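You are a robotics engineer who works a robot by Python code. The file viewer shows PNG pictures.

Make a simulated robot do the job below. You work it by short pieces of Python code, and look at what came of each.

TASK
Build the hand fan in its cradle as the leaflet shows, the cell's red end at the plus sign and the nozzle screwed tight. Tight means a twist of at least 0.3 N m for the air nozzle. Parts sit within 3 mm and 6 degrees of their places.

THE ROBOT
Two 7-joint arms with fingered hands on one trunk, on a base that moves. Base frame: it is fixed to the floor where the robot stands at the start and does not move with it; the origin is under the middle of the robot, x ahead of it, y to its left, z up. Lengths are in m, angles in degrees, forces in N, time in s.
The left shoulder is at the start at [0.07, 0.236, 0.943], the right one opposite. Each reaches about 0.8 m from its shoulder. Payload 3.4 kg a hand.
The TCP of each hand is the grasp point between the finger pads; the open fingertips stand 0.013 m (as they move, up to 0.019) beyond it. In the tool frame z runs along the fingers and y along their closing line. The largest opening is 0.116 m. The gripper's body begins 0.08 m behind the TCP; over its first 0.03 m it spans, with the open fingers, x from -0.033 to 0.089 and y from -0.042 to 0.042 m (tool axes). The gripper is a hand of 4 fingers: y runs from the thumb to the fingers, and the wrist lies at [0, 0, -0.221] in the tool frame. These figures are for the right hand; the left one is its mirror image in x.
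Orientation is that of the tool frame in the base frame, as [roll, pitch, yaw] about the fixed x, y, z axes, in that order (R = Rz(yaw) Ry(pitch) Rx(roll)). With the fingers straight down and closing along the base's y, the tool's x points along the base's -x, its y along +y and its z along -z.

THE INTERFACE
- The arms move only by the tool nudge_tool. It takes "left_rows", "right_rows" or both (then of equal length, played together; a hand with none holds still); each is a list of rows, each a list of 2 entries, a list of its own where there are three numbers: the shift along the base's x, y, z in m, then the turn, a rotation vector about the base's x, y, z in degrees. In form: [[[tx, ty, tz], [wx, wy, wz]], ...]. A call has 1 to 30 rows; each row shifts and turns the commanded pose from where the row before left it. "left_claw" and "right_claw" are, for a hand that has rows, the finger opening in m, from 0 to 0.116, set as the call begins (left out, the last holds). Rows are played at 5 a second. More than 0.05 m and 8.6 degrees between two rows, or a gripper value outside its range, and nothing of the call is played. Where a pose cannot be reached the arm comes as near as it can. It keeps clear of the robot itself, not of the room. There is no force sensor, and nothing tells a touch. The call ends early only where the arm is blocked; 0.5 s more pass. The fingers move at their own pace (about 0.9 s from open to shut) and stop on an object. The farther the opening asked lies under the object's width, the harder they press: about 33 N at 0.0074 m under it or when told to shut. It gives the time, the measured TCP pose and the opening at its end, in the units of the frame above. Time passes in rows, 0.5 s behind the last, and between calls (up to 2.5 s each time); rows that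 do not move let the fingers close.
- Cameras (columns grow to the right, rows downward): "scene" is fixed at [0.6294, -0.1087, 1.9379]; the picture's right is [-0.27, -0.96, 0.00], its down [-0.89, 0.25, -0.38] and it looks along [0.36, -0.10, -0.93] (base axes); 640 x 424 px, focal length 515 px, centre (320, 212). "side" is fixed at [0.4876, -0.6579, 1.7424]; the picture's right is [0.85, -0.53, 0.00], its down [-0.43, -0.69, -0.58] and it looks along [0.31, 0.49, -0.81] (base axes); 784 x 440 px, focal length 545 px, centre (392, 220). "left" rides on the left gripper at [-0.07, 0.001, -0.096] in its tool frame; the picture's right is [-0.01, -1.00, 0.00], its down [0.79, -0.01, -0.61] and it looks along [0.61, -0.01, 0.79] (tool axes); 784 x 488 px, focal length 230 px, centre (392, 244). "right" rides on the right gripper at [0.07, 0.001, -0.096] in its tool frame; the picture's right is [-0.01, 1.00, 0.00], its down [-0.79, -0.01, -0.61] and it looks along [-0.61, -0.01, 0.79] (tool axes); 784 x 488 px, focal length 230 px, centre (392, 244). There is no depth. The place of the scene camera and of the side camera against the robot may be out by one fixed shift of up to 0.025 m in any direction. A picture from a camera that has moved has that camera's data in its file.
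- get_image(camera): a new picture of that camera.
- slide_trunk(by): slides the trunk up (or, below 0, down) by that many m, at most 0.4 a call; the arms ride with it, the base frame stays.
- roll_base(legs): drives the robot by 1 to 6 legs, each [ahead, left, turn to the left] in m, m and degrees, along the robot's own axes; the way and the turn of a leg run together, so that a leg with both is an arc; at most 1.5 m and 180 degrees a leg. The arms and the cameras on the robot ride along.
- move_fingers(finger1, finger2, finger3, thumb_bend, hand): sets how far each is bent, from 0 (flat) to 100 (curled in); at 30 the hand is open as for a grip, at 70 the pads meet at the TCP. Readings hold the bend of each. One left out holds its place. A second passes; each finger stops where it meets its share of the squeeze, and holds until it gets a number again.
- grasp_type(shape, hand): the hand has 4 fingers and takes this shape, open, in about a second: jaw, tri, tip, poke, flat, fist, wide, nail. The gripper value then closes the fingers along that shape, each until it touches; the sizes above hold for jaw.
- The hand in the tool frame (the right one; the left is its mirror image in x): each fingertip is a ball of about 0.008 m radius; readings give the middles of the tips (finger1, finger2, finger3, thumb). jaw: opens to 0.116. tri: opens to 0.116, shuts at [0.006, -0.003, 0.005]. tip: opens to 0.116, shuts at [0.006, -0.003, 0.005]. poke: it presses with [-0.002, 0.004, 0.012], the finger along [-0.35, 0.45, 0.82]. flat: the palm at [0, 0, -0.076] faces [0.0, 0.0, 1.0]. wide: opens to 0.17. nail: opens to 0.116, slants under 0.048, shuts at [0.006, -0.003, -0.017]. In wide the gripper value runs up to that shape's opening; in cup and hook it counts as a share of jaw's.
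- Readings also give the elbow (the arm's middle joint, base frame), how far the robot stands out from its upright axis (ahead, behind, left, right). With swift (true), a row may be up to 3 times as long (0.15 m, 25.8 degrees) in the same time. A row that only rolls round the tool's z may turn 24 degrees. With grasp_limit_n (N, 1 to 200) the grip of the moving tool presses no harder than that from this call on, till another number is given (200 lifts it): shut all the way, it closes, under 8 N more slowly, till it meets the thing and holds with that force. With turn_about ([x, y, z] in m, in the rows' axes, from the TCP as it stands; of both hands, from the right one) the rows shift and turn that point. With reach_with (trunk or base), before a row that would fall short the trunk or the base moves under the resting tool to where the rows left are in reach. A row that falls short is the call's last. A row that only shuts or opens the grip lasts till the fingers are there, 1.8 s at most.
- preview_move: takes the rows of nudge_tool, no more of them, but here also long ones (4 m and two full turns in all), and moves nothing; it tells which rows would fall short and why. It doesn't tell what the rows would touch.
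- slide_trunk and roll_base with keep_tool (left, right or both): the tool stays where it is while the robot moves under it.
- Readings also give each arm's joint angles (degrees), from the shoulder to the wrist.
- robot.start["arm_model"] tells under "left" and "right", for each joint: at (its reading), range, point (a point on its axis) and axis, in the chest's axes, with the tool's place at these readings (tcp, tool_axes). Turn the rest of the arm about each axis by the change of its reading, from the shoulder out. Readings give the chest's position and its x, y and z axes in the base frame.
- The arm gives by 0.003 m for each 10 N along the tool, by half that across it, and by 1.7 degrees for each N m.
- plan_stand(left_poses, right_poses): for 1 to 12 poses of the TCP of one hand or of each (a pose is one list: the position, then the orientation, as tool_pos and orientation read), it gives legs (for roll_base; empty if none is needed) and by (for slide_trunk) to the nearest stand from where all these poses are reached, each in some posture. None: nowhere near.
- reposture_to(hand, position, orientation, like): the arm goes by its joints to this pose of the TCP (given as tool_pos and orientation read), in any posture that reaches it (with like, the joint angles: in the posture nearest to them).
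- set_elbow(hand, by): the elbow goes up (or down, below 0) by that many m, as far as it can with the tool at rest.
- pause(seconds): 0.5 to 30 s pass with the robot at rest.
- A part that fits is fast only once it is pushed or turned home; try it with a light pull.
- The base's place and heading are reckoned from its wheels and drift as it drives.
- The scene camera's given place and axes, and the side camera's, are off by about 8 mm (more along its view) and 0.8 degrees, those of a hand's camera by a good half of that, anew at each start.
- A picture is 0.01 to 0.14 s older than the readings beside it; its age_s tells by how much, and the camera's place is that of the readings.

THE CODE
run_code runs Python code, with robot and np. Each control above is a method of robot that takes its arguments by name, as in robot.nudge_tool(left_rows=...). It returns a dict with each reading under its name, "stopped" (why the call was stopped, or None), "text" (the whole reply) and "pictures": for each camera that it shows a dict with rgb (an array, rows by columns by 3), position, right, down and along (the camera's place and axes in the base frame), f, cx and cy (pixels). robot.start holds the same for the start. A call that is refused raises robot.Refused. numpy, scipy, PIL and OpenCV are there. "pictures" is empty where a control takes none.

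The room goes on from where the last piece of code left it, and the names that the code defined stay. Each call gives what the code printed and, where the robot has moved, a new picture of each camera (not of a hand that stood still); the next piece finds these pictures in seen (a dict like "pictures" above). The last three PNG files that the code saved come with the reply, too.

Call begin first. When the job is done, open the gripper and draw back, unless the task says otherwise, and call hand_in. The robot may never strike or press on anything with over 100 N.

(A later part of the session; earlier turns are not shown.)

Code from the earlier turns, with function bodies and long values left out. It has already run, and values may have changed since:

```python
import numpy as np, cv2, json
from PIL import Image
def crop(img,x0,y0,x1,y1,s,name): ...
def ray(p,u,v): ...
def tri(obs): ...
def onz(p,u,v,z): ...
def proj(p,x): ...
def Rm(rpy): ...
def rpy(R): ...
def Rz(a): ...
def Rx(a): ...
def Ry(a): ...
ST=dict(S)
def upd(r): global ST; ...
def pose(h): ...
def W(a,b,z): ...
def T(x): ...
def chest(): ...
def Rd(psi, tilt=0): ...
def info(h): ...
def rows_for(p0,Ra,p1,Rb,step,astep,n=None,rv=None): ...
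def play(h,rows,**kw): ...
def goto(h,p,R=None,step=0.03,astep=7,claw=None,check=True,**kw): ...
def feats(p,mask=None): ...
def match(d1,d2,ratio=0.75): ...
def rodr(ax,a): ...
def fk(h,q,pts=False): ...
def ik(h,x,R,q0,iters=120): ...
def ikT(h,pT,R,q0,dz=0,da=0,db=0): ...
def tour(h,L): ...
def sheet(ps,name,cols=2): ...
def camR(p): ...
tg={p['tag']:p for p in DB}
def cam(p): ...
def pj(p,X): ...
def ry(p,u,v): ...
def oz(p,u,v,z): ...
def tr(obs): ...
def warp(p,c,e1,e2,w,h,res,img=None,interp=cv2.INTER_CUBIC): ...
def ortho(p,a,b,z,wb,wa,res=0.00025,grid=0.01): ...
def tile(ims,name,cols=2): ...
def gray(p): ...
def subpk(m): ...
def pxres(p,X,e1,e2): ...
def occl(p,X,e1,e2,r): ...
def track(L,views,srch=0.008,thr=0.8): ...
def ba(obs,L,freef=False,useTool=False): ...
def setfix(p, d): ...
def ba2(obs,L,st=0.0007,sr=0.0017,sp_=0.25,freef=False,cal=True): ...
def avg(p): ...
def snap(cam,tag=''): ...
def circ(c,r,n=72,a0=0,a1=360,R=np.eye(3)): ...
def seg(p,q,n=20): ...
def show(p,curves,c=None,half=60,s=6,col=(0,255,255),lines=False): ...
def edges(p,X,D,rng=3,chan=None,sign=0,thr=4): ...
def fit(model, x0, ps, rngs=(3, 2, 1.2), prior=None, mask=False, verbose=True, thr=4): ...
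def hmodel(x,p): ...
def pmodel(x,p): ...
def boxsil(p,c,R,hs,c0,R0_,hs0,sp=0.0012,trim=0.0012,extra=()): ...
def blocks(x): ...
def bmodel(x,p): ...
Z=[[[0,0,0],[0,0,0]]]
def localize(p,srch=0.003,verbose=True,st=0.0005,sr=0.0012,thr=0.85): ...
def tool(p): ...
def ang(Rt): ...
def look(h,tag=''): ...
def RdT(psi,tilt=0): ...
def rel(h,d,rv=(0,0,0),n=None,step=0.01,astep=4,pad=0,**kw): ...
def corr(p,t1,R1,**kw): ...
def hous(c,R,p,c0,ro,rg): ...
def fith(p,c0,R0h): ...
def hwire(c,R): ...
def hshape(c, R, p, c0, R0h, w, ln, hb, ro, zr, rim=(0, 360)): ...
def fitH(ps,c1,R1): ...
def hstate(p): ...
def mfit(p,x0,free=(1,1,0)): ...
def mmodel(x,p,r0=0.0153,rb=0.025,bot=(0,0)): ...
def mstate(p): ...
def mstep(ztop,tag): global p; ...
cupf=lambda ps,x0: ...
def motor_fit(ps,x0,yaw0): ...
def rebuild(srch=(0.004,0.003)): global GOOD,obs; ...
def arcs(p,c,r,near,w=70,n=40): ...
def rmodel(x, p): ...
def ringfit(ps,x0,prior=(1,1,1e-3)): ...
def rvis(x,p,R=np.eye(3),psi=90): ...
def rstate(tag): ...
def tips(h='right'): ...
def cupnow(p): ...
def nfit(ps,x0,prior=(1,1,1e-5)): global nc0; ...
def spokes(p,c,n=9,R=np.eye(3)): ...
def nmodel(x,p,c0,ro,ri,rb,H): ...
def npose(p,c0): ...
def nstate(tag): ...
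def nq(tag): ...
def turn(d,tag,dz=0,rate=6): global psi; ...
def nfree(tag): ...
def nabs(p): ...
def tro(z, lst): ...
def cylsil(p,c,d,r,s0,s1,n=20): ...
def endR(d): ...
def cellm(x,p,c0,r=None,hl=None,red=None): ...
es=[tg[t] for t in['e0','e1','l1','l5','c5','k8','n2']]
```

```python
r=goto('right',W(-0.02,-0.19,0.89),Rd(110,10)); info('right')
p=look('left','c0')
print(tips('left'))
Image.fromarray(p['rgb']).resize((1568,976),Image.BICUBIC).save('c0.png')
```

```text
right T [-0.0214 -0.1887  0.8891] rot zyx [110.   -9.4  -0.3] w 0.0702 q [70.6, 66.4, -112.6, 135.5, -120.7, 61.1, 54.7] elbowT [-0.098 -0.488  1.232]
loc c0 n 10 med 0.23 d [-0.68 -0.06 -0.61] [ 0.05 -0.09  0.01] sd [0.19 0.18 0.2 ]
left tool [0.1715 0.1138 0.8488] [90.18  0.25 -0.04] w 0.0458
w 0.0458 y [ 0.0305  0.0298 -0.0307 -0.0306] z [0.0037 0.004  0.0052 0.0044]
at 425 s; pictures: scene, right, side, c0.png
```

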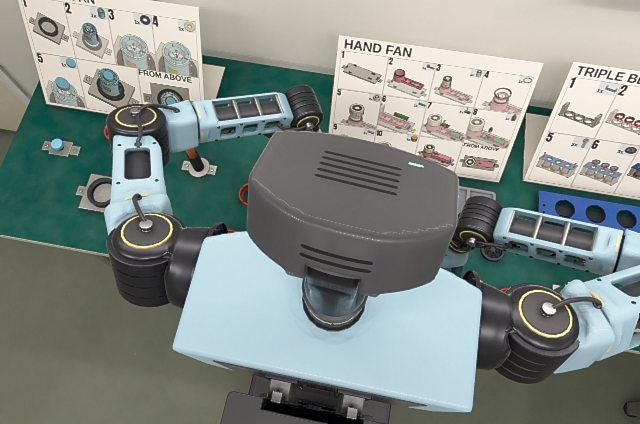

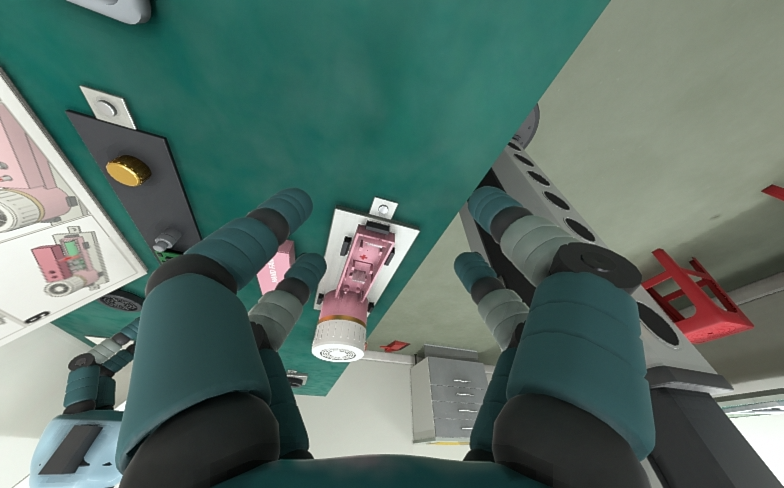

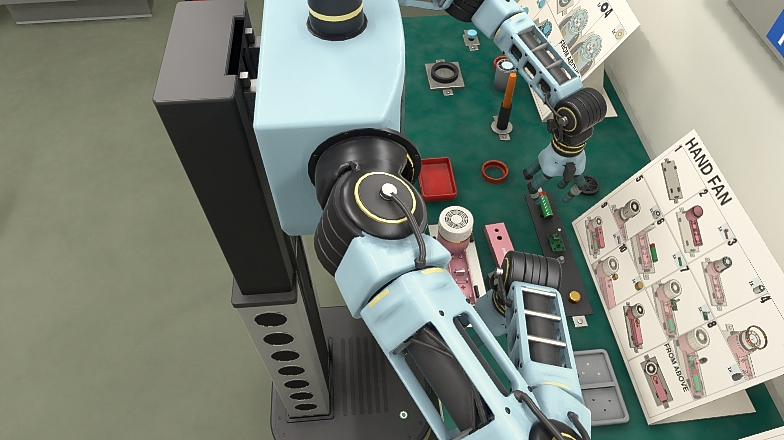

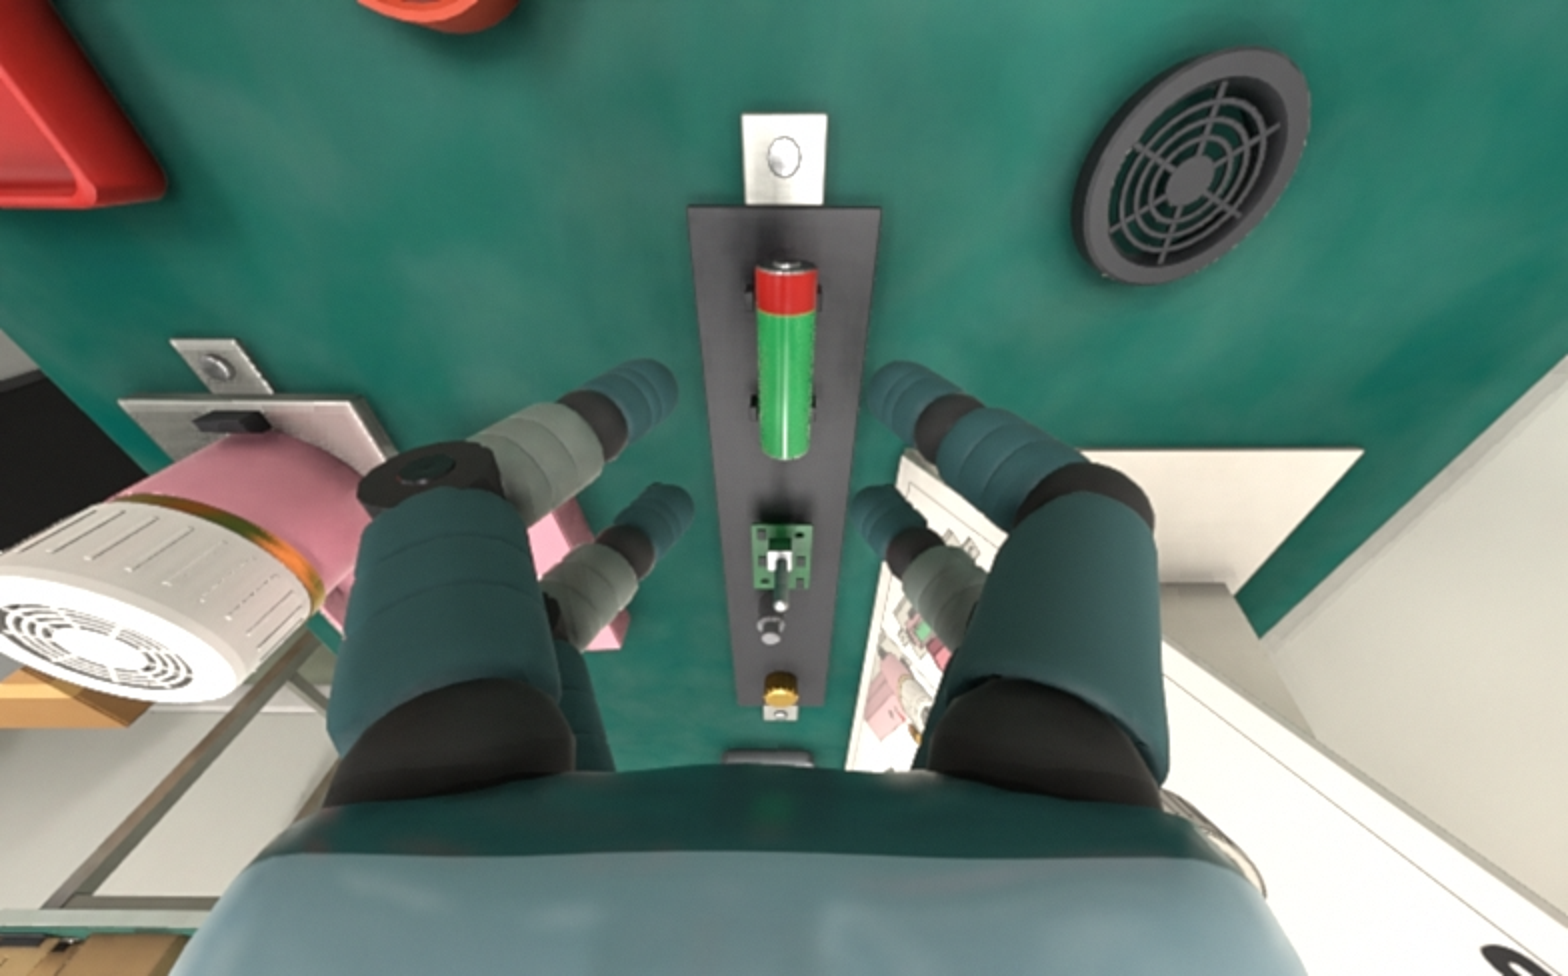

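```python
print(list(tg.keys()))
ps=[tg[t] for t in ['c0','e0','e1','b0','b1','b5','b6','b7'] if t in tg]
c0=np.array([0.1745,0.1185,0.7995])
ims=[show(p,cellm([*c0,0,0],p,c0,0.009,0.032),c=c0,half=65,s=4) for p in ps]
tile(ims,'t.png',4)
tile([ortho(tg[t],-0.036,-0.035,0.800,0.16,0.06,0.000125) for t in ['i0','i1','i2']],'h.png',1)
```

```text
['leaf0', 'leaf1', 'leaf2', 'c0', 'c1', 'c2', 'c3', 'c4', 'c5', 'c6', 'c7', 'c8', 'c9', 'l0', 'l1', 'l2', 'l3', 'l4', 'l5', 'l6', 'l7', 'l8', 'l9', 'h0', 'h1', 'h2', 'h3', 'g0', 'g1', 'g2', 'g3', 'g4', 'k0', 'k1', 'o0', 'k2', 'k3', 'k4', 'k5', 'o1', 'k6', 'k7', 'k8', 'o2', 'm0', 'm1', 'm2', 'm3', 'm4', 'm5', 'm6', 'm7', 'o3', 'm8', 'o4', 'm9', 'm10', 'm11', 'm12', 'o5', 'm13', 'm14', 'm15', 'm16', 'o6', 'm17', 'm18', 'm19', 'm20', 'o7', 'r0', 'r1', 'r2', 'r3', 'r4_0', 'r4_1', 'r4_2', 'r4_3', 'r5', 'r6', 'r7', 'r8', 'r9', 'r10', '', 'sh_tip', 'sh_tri', 'sh_nail', 'r11', 'r12', 'r13', 'r14', 'r15', 'r16', 'r17', 'r18', 'r19', 'r20', 'r21', 'r22', 'r23', 'r24', 'r25', 'o8', 'r26', 'r27', 'r28', 'o9', 'r29', 'o10', 'r30', 'o11', 'r31', 'o12', 'n0', 'n1', 'n2', 'n3', 'n4', 'n5', 'n6', 'n7', 'n8', 'o13', 'n9', 'n10', 'n11_0', 'n11_1', 'n11_2', 'n11_3', 'n11_4', 'o14', 'n12_0', 'n12_1', 'n12_2', 'n13_0', 'n13_1', 'n13_2', 'o15', 't0', 't1', 't2', 't3', 't4', 't5', 'o16', 't6', 't7', 't8', 't9', 't10', 'o17', 't11', 't12', 't13', 't14', 'u0', 'u1', 'u2', 'u3', 'u4', 'u5', 'u6', 'u7', 'u8', 'u9', 'u10', 'u11', 'u12', 'u13', 'o18', 'v0', 'v1', 'v2', 'v3', 'v4', 'v5', 'o19', 'w_', 'w0', 'w1', 'w2', 'w3', 'b0', 'b1', 'b5', 'b6', 'b7', 'i0', 'i1', 'i2', 'e0', 'e1']
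at 425 s; pictures: h.png
```

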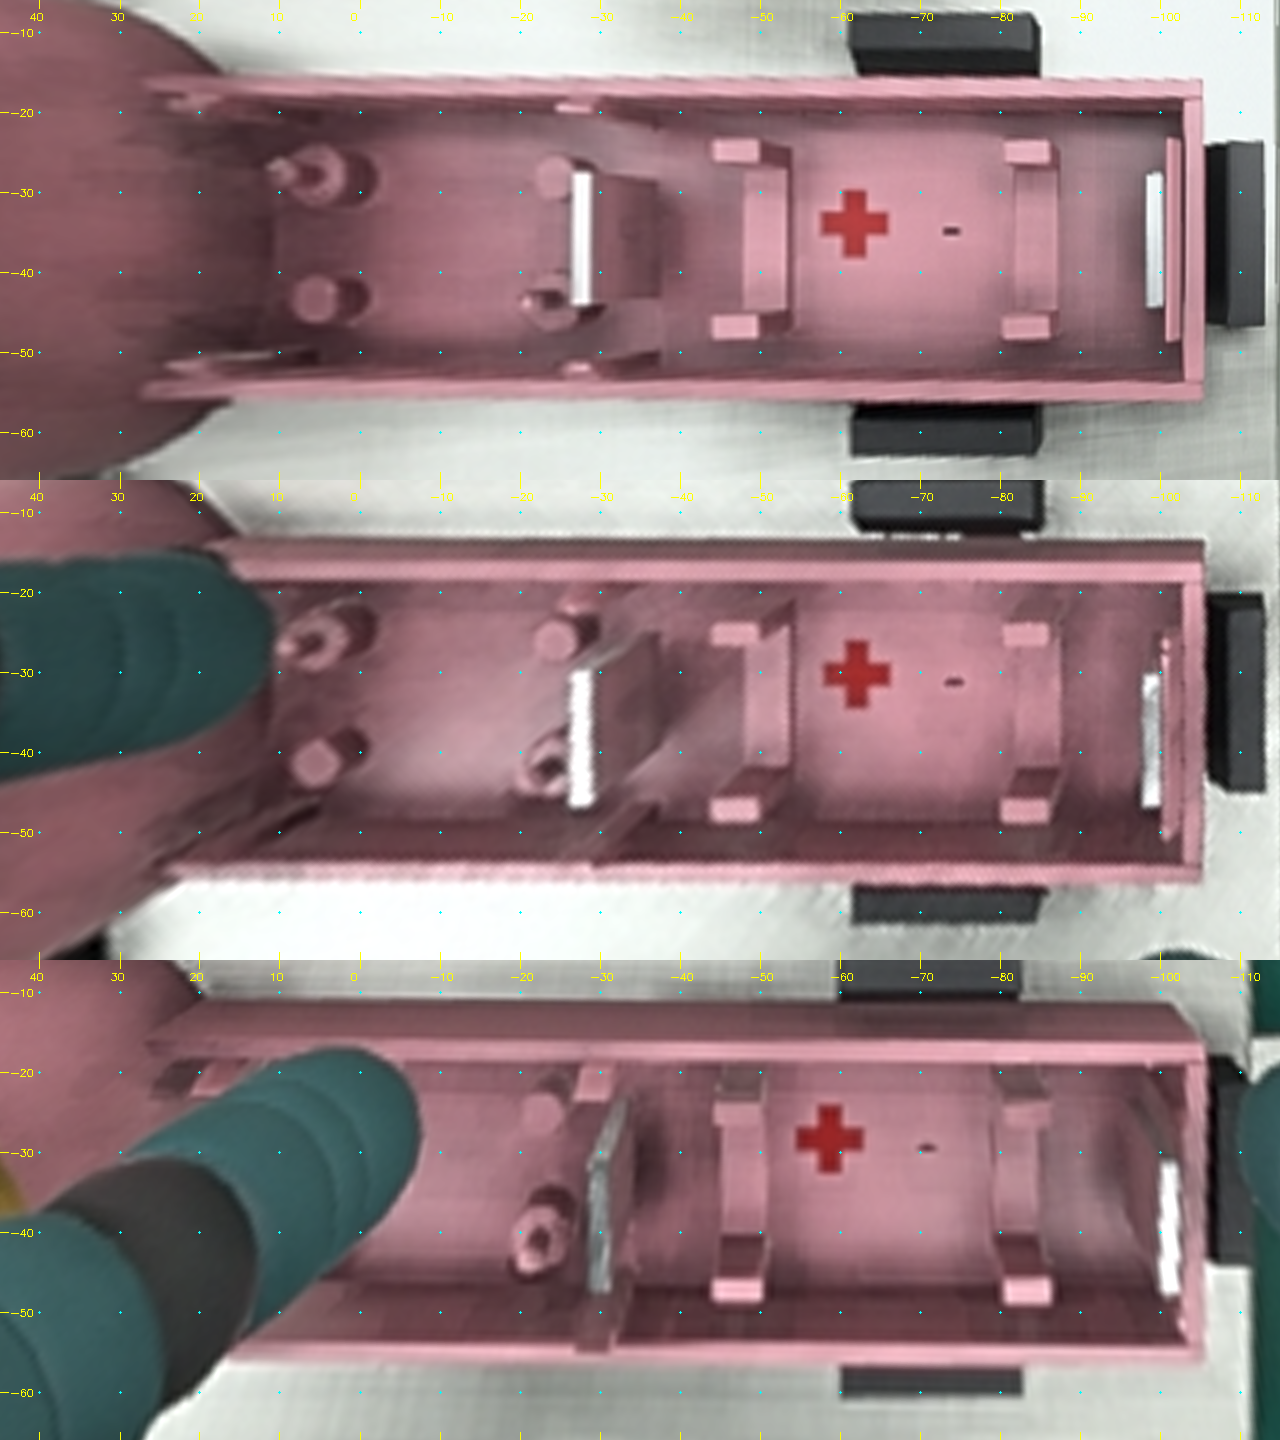

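```python
ps=[tg[t] for t in ['c0','e0','e1','b0','b1','b5','b6','b7'] if t in tg]
c0=np.array([0.1745,0.1185,0.7995])
ims=[show(p,cellm([*c0,0,0],p,c0,0.009,0.032),c=c0,half=60,s=3) for p in ps]
tile(ims,'cellv.png',4)
```

```text
at 425 s; pictures: cellv.png
```

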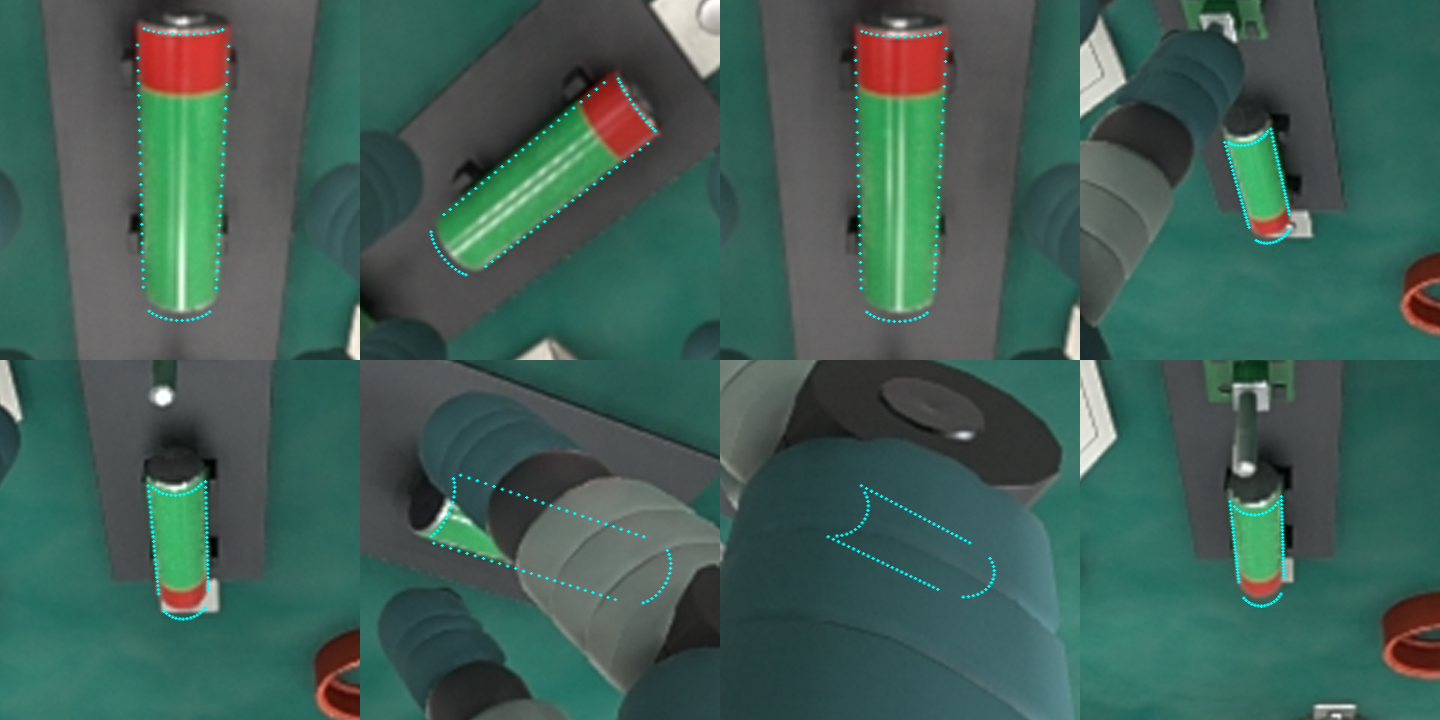

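```python
ps=[tg[t] for t in ['c0','e0','e1','b0','b1','b7']]
c0=np.array([0.1745,0.1185,0.7978])
m=lambda x,p:cellm(x[:5],p,c0,x[5],x[6])
xc=fit(m,[*c0,0,0,0.009,0.032],ps,(2,1.5,1.0),prior=[.003,.003,.003,2,1,.0005,.002],mask=True)
ims=[show(p,m(xc,p),c=c0,half=60,s=4) for p in ps]
tile(ims,'cellv2.png',3)
tile([ortho(tg[t],0.1745,0.1185,xc[2],0.09,0.04,0.0001,0.005) for t in ['c0','e0']],'cello.png',1)
```

```text
fit [0.175  0.1188 0.796  0.5503 1.477  0.0092 0.0323] n 448 med 0.179
at 425 s; pictures: cellv2.png, cello.png
```

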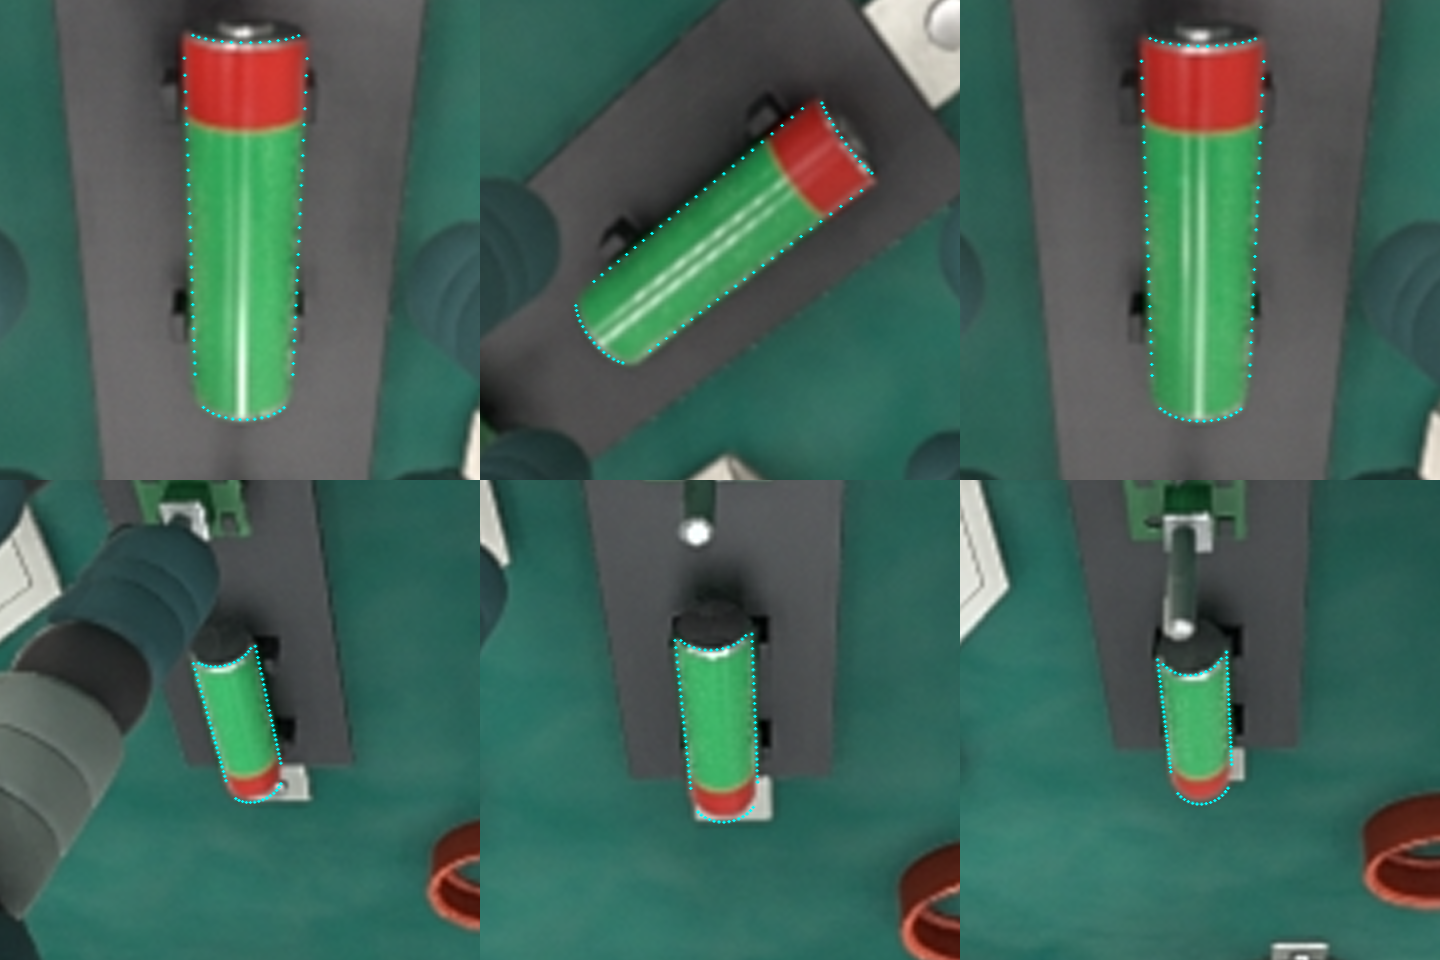

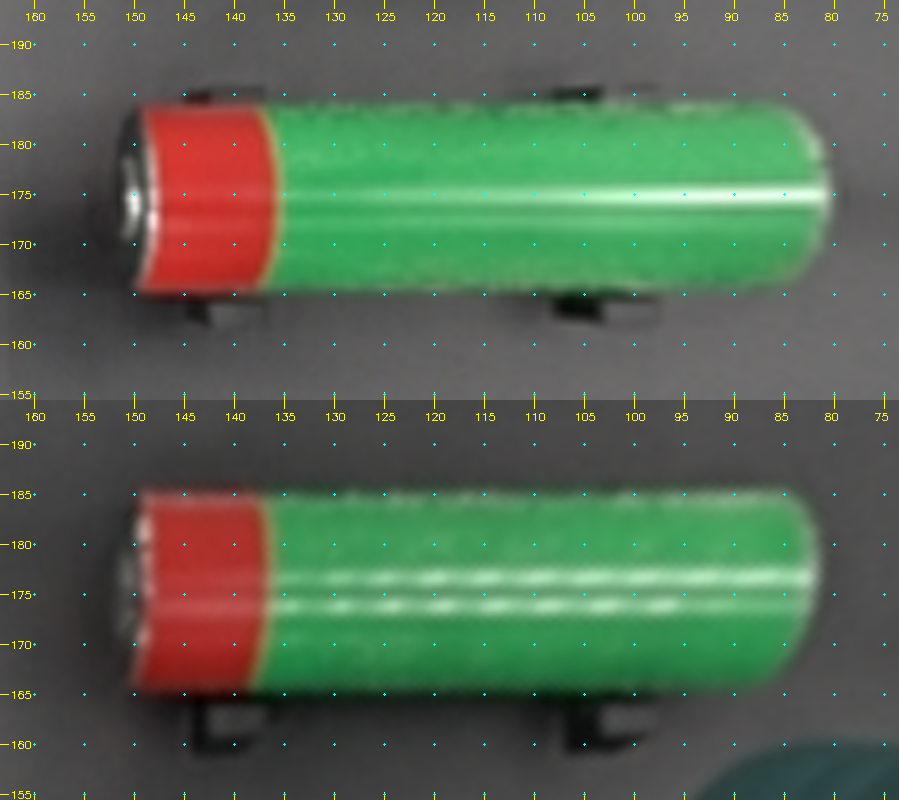

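```python
print(tro(xc[2],[('c0',162.5,137.2),('e0',160.3,137.0)]),tro(xc[2],[('c0',162.5,97.5),('e0',160.3,98.0)]))
r=corr(tg['c0'],[0.175,0.1093,0.822],RdT(90.3),left_claw=0.04)
p=look('left','ce1');tips('left')
ps=[tg[t] for t in ['ce1','c0','e0','b0','b1','b7']]
m=lambda x,p:cellm([*x[:4],0],p,c0,x[4],x[5])
xc=fit(m,[*xc[:4],0.009,0.032],ps,(2,1.5,1.0),prior=[.003,.003,.003,2,.0005,.002],mask=True)
ims=[show(p,m(xc,p),c=c0,half=60,s=4) for p in ps]
tile(ims,'cellv3.png',3)
```

```text
(array([0.1619, 0.1353, 0.7891]), array([0.11, 0.11])) (array([0.1619, 0.0946, 0.7899]), array([0.51, 0.51]))
loc ce1 n 7 med 0.08 d [ 0.31 -0.47  0.26] [-0.02  0.04 -0.02] sd [0.13 0.13 0.17]
left tool [0.1753 0.1092 0.8229] [90.14  0.13  0.2 ] w 0.039
fit [0.1751 0.1186 0.7957 0.2067 0.0092 0.0321] n 455 med 0.212
at 426 s; pictures: scene, left, side, cellv3.png
```

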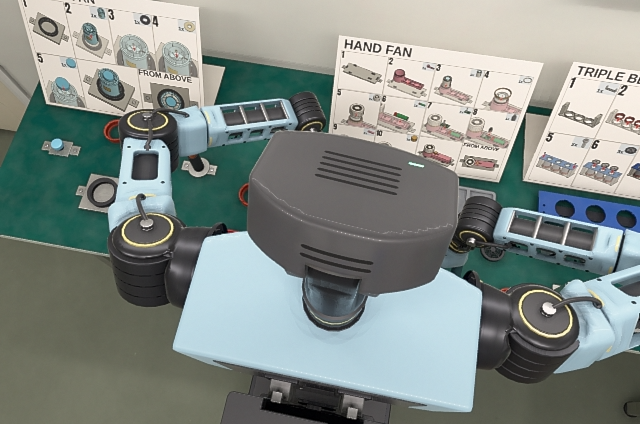

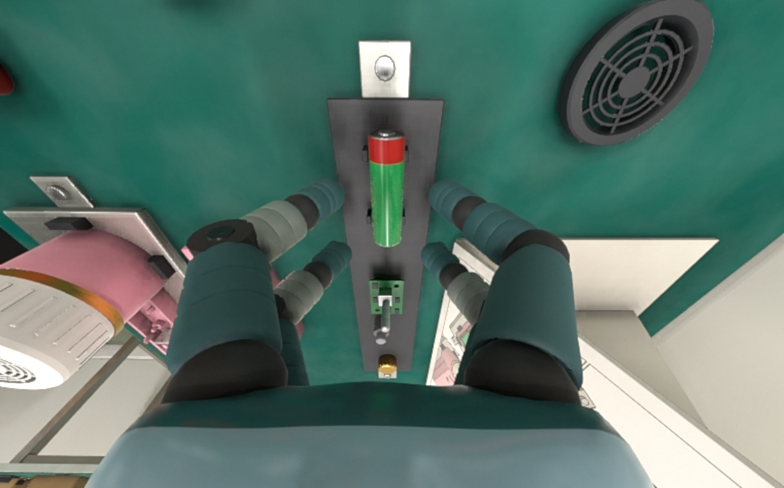

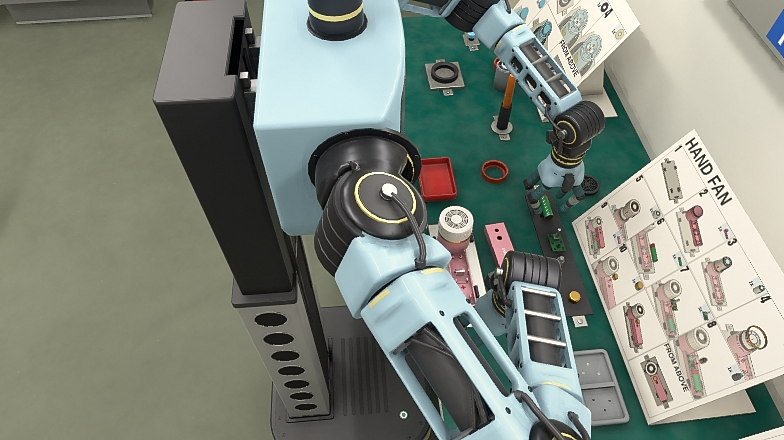

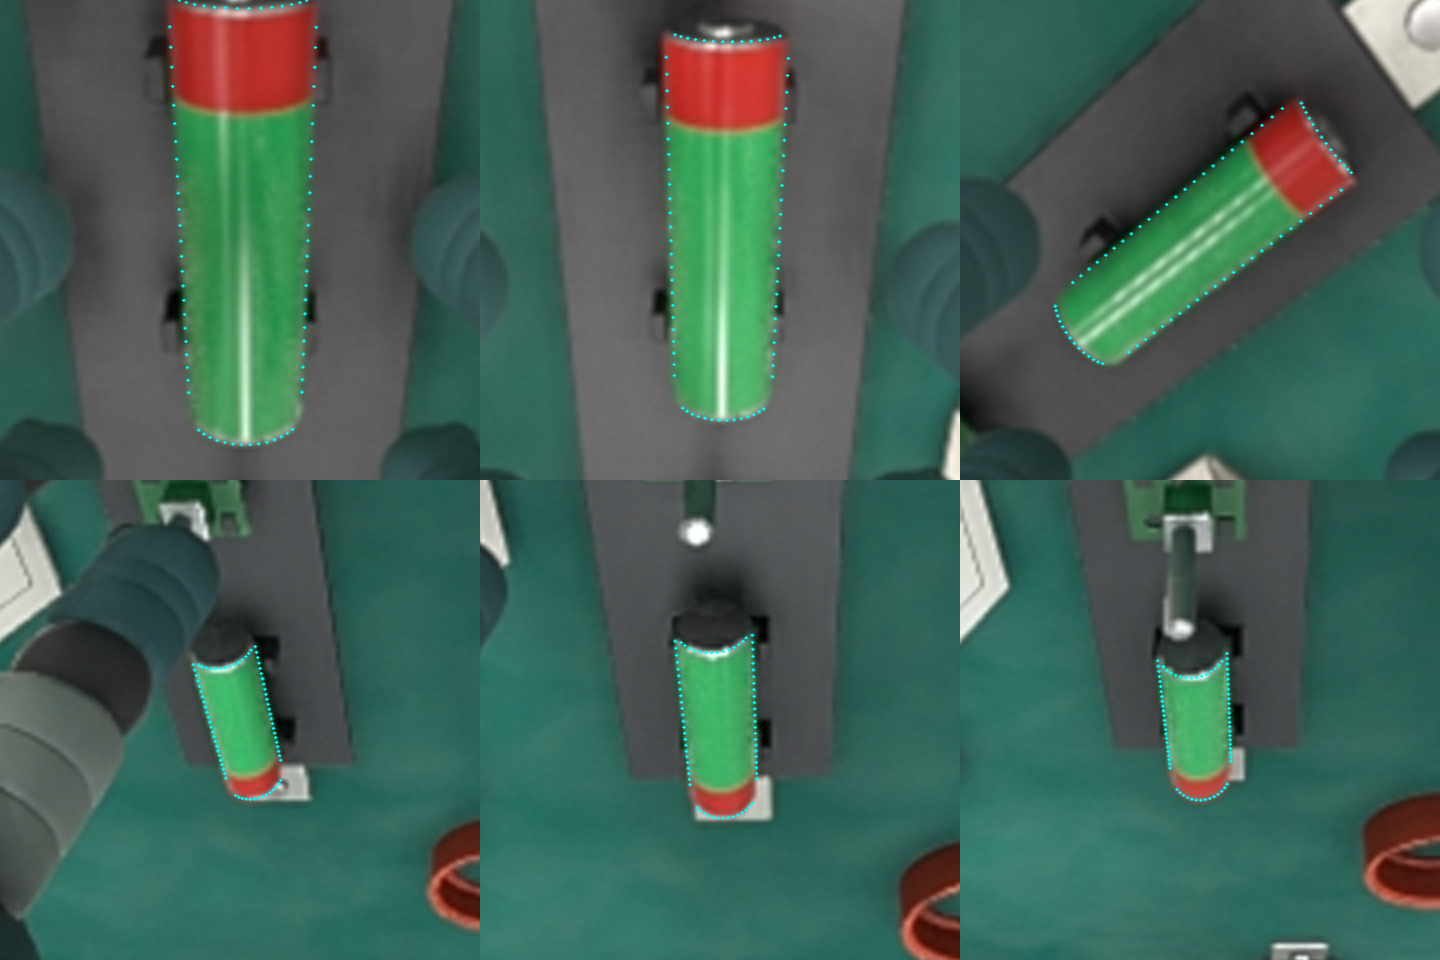

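```python
r=corr(tg['ce1'],[0.1751,0.1184,0.8037],RdT(90.2),left_claw=0.034,step=0.005,pad=1)
p=look('left','ce2');tips('left')
```

```text
loc ce2 n 3 med 0.07 d [-0.16  0.73 -0.02] [ 0.04  0.02 -0.04] sd [0.4  0.29 0.32]
left tool [0.1746 0.1174 0.8034] [90.07  0.13  0.25] w 0.0341
at 428 s; pictures: scene, left, side
```

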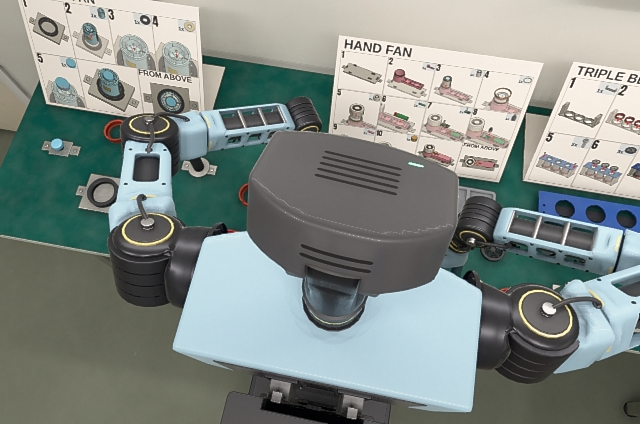

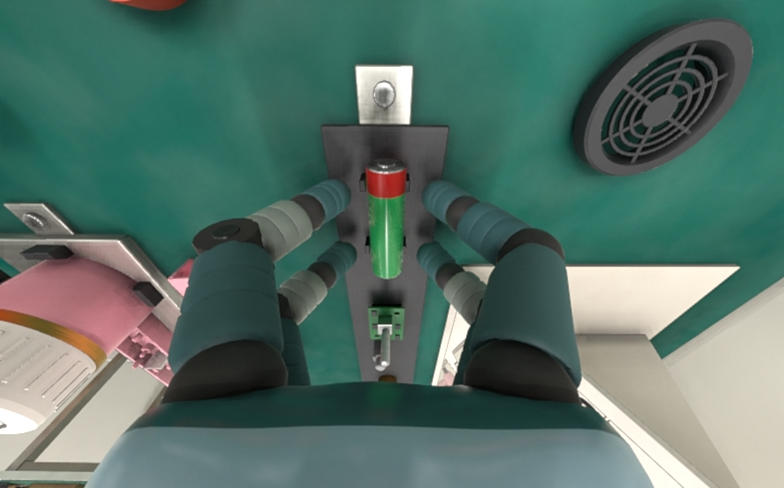

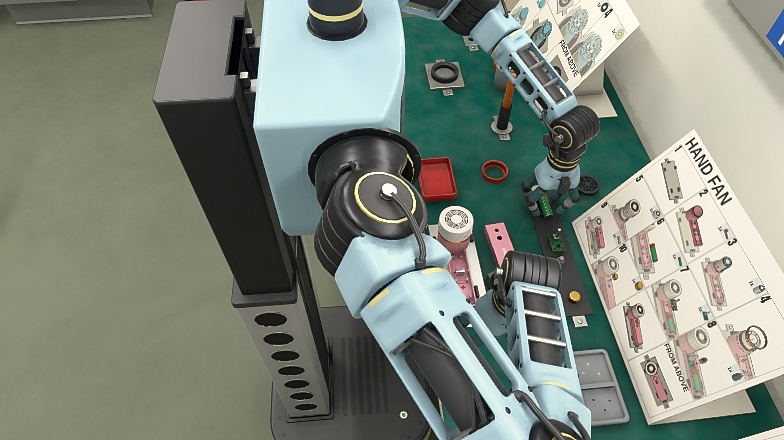

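```python
r=play('left',Z*5,left_claw=0.0,grasp_limit_n=10);print(r['stopped']);print(tips('left'))
p=look('left','ce3')
r=rel('left',[0,0,0.012],step=0.004);print(tips('left'))
p=look('left','ce4')
tile([show(tg[t],[],c=(388,225),half=(90,85),s=4) for t in ['ce2','ce3','ce4']],'g1.png',3)
```

```text
None
w 0.0158 y [ 0.0133  0.0137 -0.012  -0.0134] z [0.0043 0.0038 0.0035 0.0025]
loc ce3 n 4 med 0.08 d [-0.16 -0.34  0.25] [-0.01  0.02 -0.11] sd [0.14 0.14 0.21]
left tool [0.175  0.1178 0.8053] [90.14  0.16  0.22] w 0.0158
w 0.0159 y [ 0.0133  0.0137 -0.012  -0.0133] z [0.0043 0.0038 0.0035 0.0038]
loc ce4 n 3 med 0.05 d [-0.43  0.2   0.6 ] [-0.01  0.04 -0.03] sd [0.39 0.29 0.34]
left tool [0.1753 0.1183 0.8152] [90.07  0.23  0.26] w 0.0159
at 431 s; pictures: scene, left, side
```

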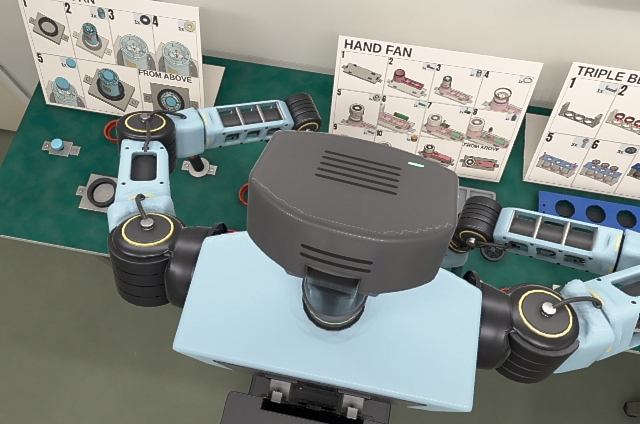

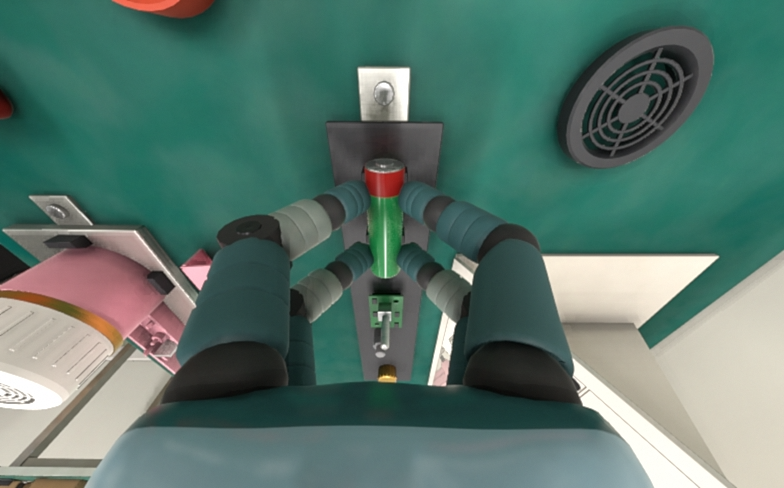

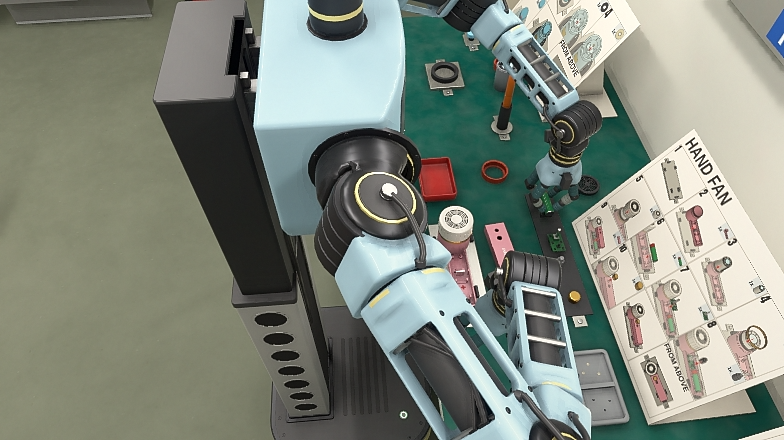

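```python
NI=[0]
def T_(ims,cols=2):
    NI[0]+=1;tile(ims,'z%03d.png'%NI[0],cols)
r=play('left',Z*8);print(tips('left'))
p=look('left','ce5')
T_([show(tg[t],[],c=(388,220),half=(45,75),s=4) for t in ['ce2','ce3','ce4','ce5']],4)
def inh(p,x):
    t,R=tool(p);return R.T@(np.array(x[:3])-t)*1e3
for t in ['ce2','ce3','ce4','ce5']:
    p=tg[t];tt,R=tool(p);c1=tt+[0,0,-0.009]
    mm=lambda x,p:cellm([*x[:4],0],p,c1,0.0092,0.0321)
    x=fit(mm,[*c1,0],[p],(2.5,1.5,1.0),prior=[.003,.003,.003,2],mask=False,verbose=False);print(t,x,inh(p,x))
```

```text
w 0.0159 y [ 0.0133  0.0137 -0.012  -0.0133] z [0.0043 0.0038 0.0035 0.0038]
loc ce5 n 3 med 0.04 d [-0.44  0.21  0.59] [-0.01  0.04 -0.03] sd [0.39 0.29 0.34]
left tool [0.1753 0.1183 0.8152] [90.07  0.23  0.25] w 0.0159
ce2 [0.1747 0.1181 0.7955 0.4598] [-0.7061 -0.097   7.9606]
ce3 [0.1744 0.1169 0.7953 0.6599] [ 0.847   0.5568 10.0073]
ce4 [0.1745 0.1177 0.8057 0.1965] [0.5569 0.7896 9.4616]
ce5 [0.1746 0.1178 0.8057 0.2125] [0.5467 0.685  9.4465]
at 433 s; pictures: scene, side, z001.png
```

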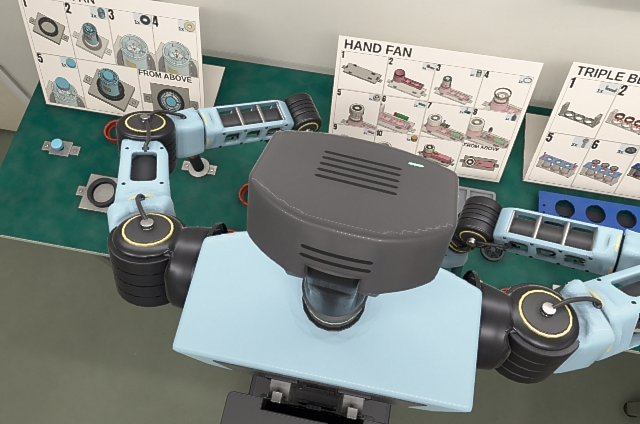

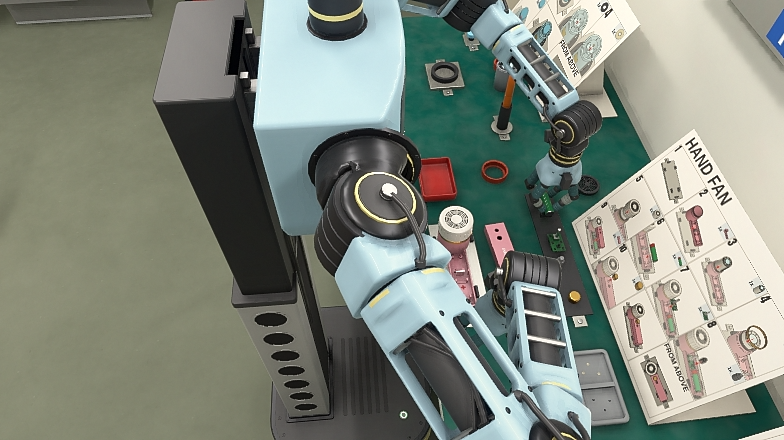

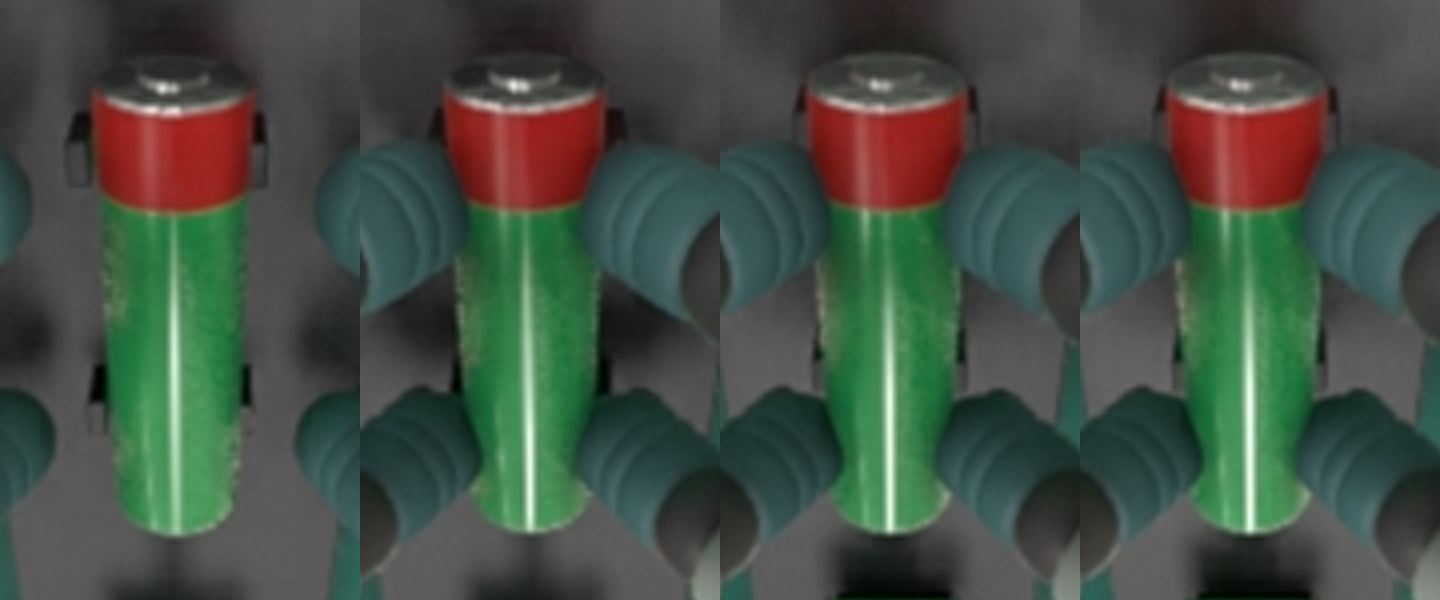

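```python
r=goto('right',W(-0.02,-0.215,0.89),Rd(110,10)); info('right')
for (a,b,z) in [(0.16,0.118,0.835),(0.085,0.09,0.835),(0.075,-0.03,0.835),(0.03,-0.0653,0.835),(-0.036,-0.0653,0.835)]:
    r=goto('left',W(a,b,z),Rd(90.2,0),step=0.01)
    info('left')
    if r is None or r['stopped'] or ST['left_gripper_width']<0.0145: print('halt',r and r['stopped']);break
p=look('left','ce6');print(tips('left'))
T_([show(p,[],c=(388,210),half=(110,110),s=5)],1)
```

```text
right T [-0.0197 -0.2157  0.8909] rot zyx [109.9 -10.2   0.2] w 0.0702 q [71.2, 72.7, -112.7, 135.2, -117.4, 59.5, 47.0] elbowT [-0.123 -0.504  1.241]
left T [0.1604 0.1195 0.8363] rot zyx [90.8 -0.3 -0.2] w 0.0158 q [61.0, 34.8, -93.4, 91.0, -115.7, 71.3, 62.6] elbowT [0.003 0.355 1.166]
left T [0.0827 0.0895 0.8348] rot zyx [89.9  0.   0. ] w 0.0158 q [57.6, 36.3, -96.2, 105.4, -123.1, 73.9, 75.8] elbowT [-0.012  0.362  1.154]
left T [ 0.0762 -0.0314  0.8356] rot zyx [89.9  0.   0.1] w 0.0158 q [56.1, 13.6, -94.9, 90.9, -123.8, 78.8, 82.6] elbowT [0.013 0.258 1.134]
left T [ 0.0289 -0.0635  0.8352] rot zyx [90.2  0.   0.1] w 0.0158 q [54.6, 8.1, -97.8, 92.9, -126.2, 80.6, 91.2] elbowT [0.01  0.232 1.122]
left T [-0.0351 -0.0666  0.835 ] rot zyx [90.3 -0.1  0.1] w 0.0157 q [51.3, 8.0, -101.6, 101.8, -131.3, 83.7, 101.1] elbowT [-0.001  0.233  1.111]
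loc ce6 n 23 med 0.13 d [-0.02  0.71 -0.1 ] [ 0.06 -0.03 -0.01] sd [0.1  0.09 0.09]
left tool [-0.0351 -0.0659  0.8344] [90.28 -0.19  0.06] w 0.0157
w 0.0157 y [ 0.0133  0.0123 -0.0144 -0.0133] z [0.0043 0.0031 0.004  0.0038]
at 445 s; pictures: scene, right, left, side, z002.png
```

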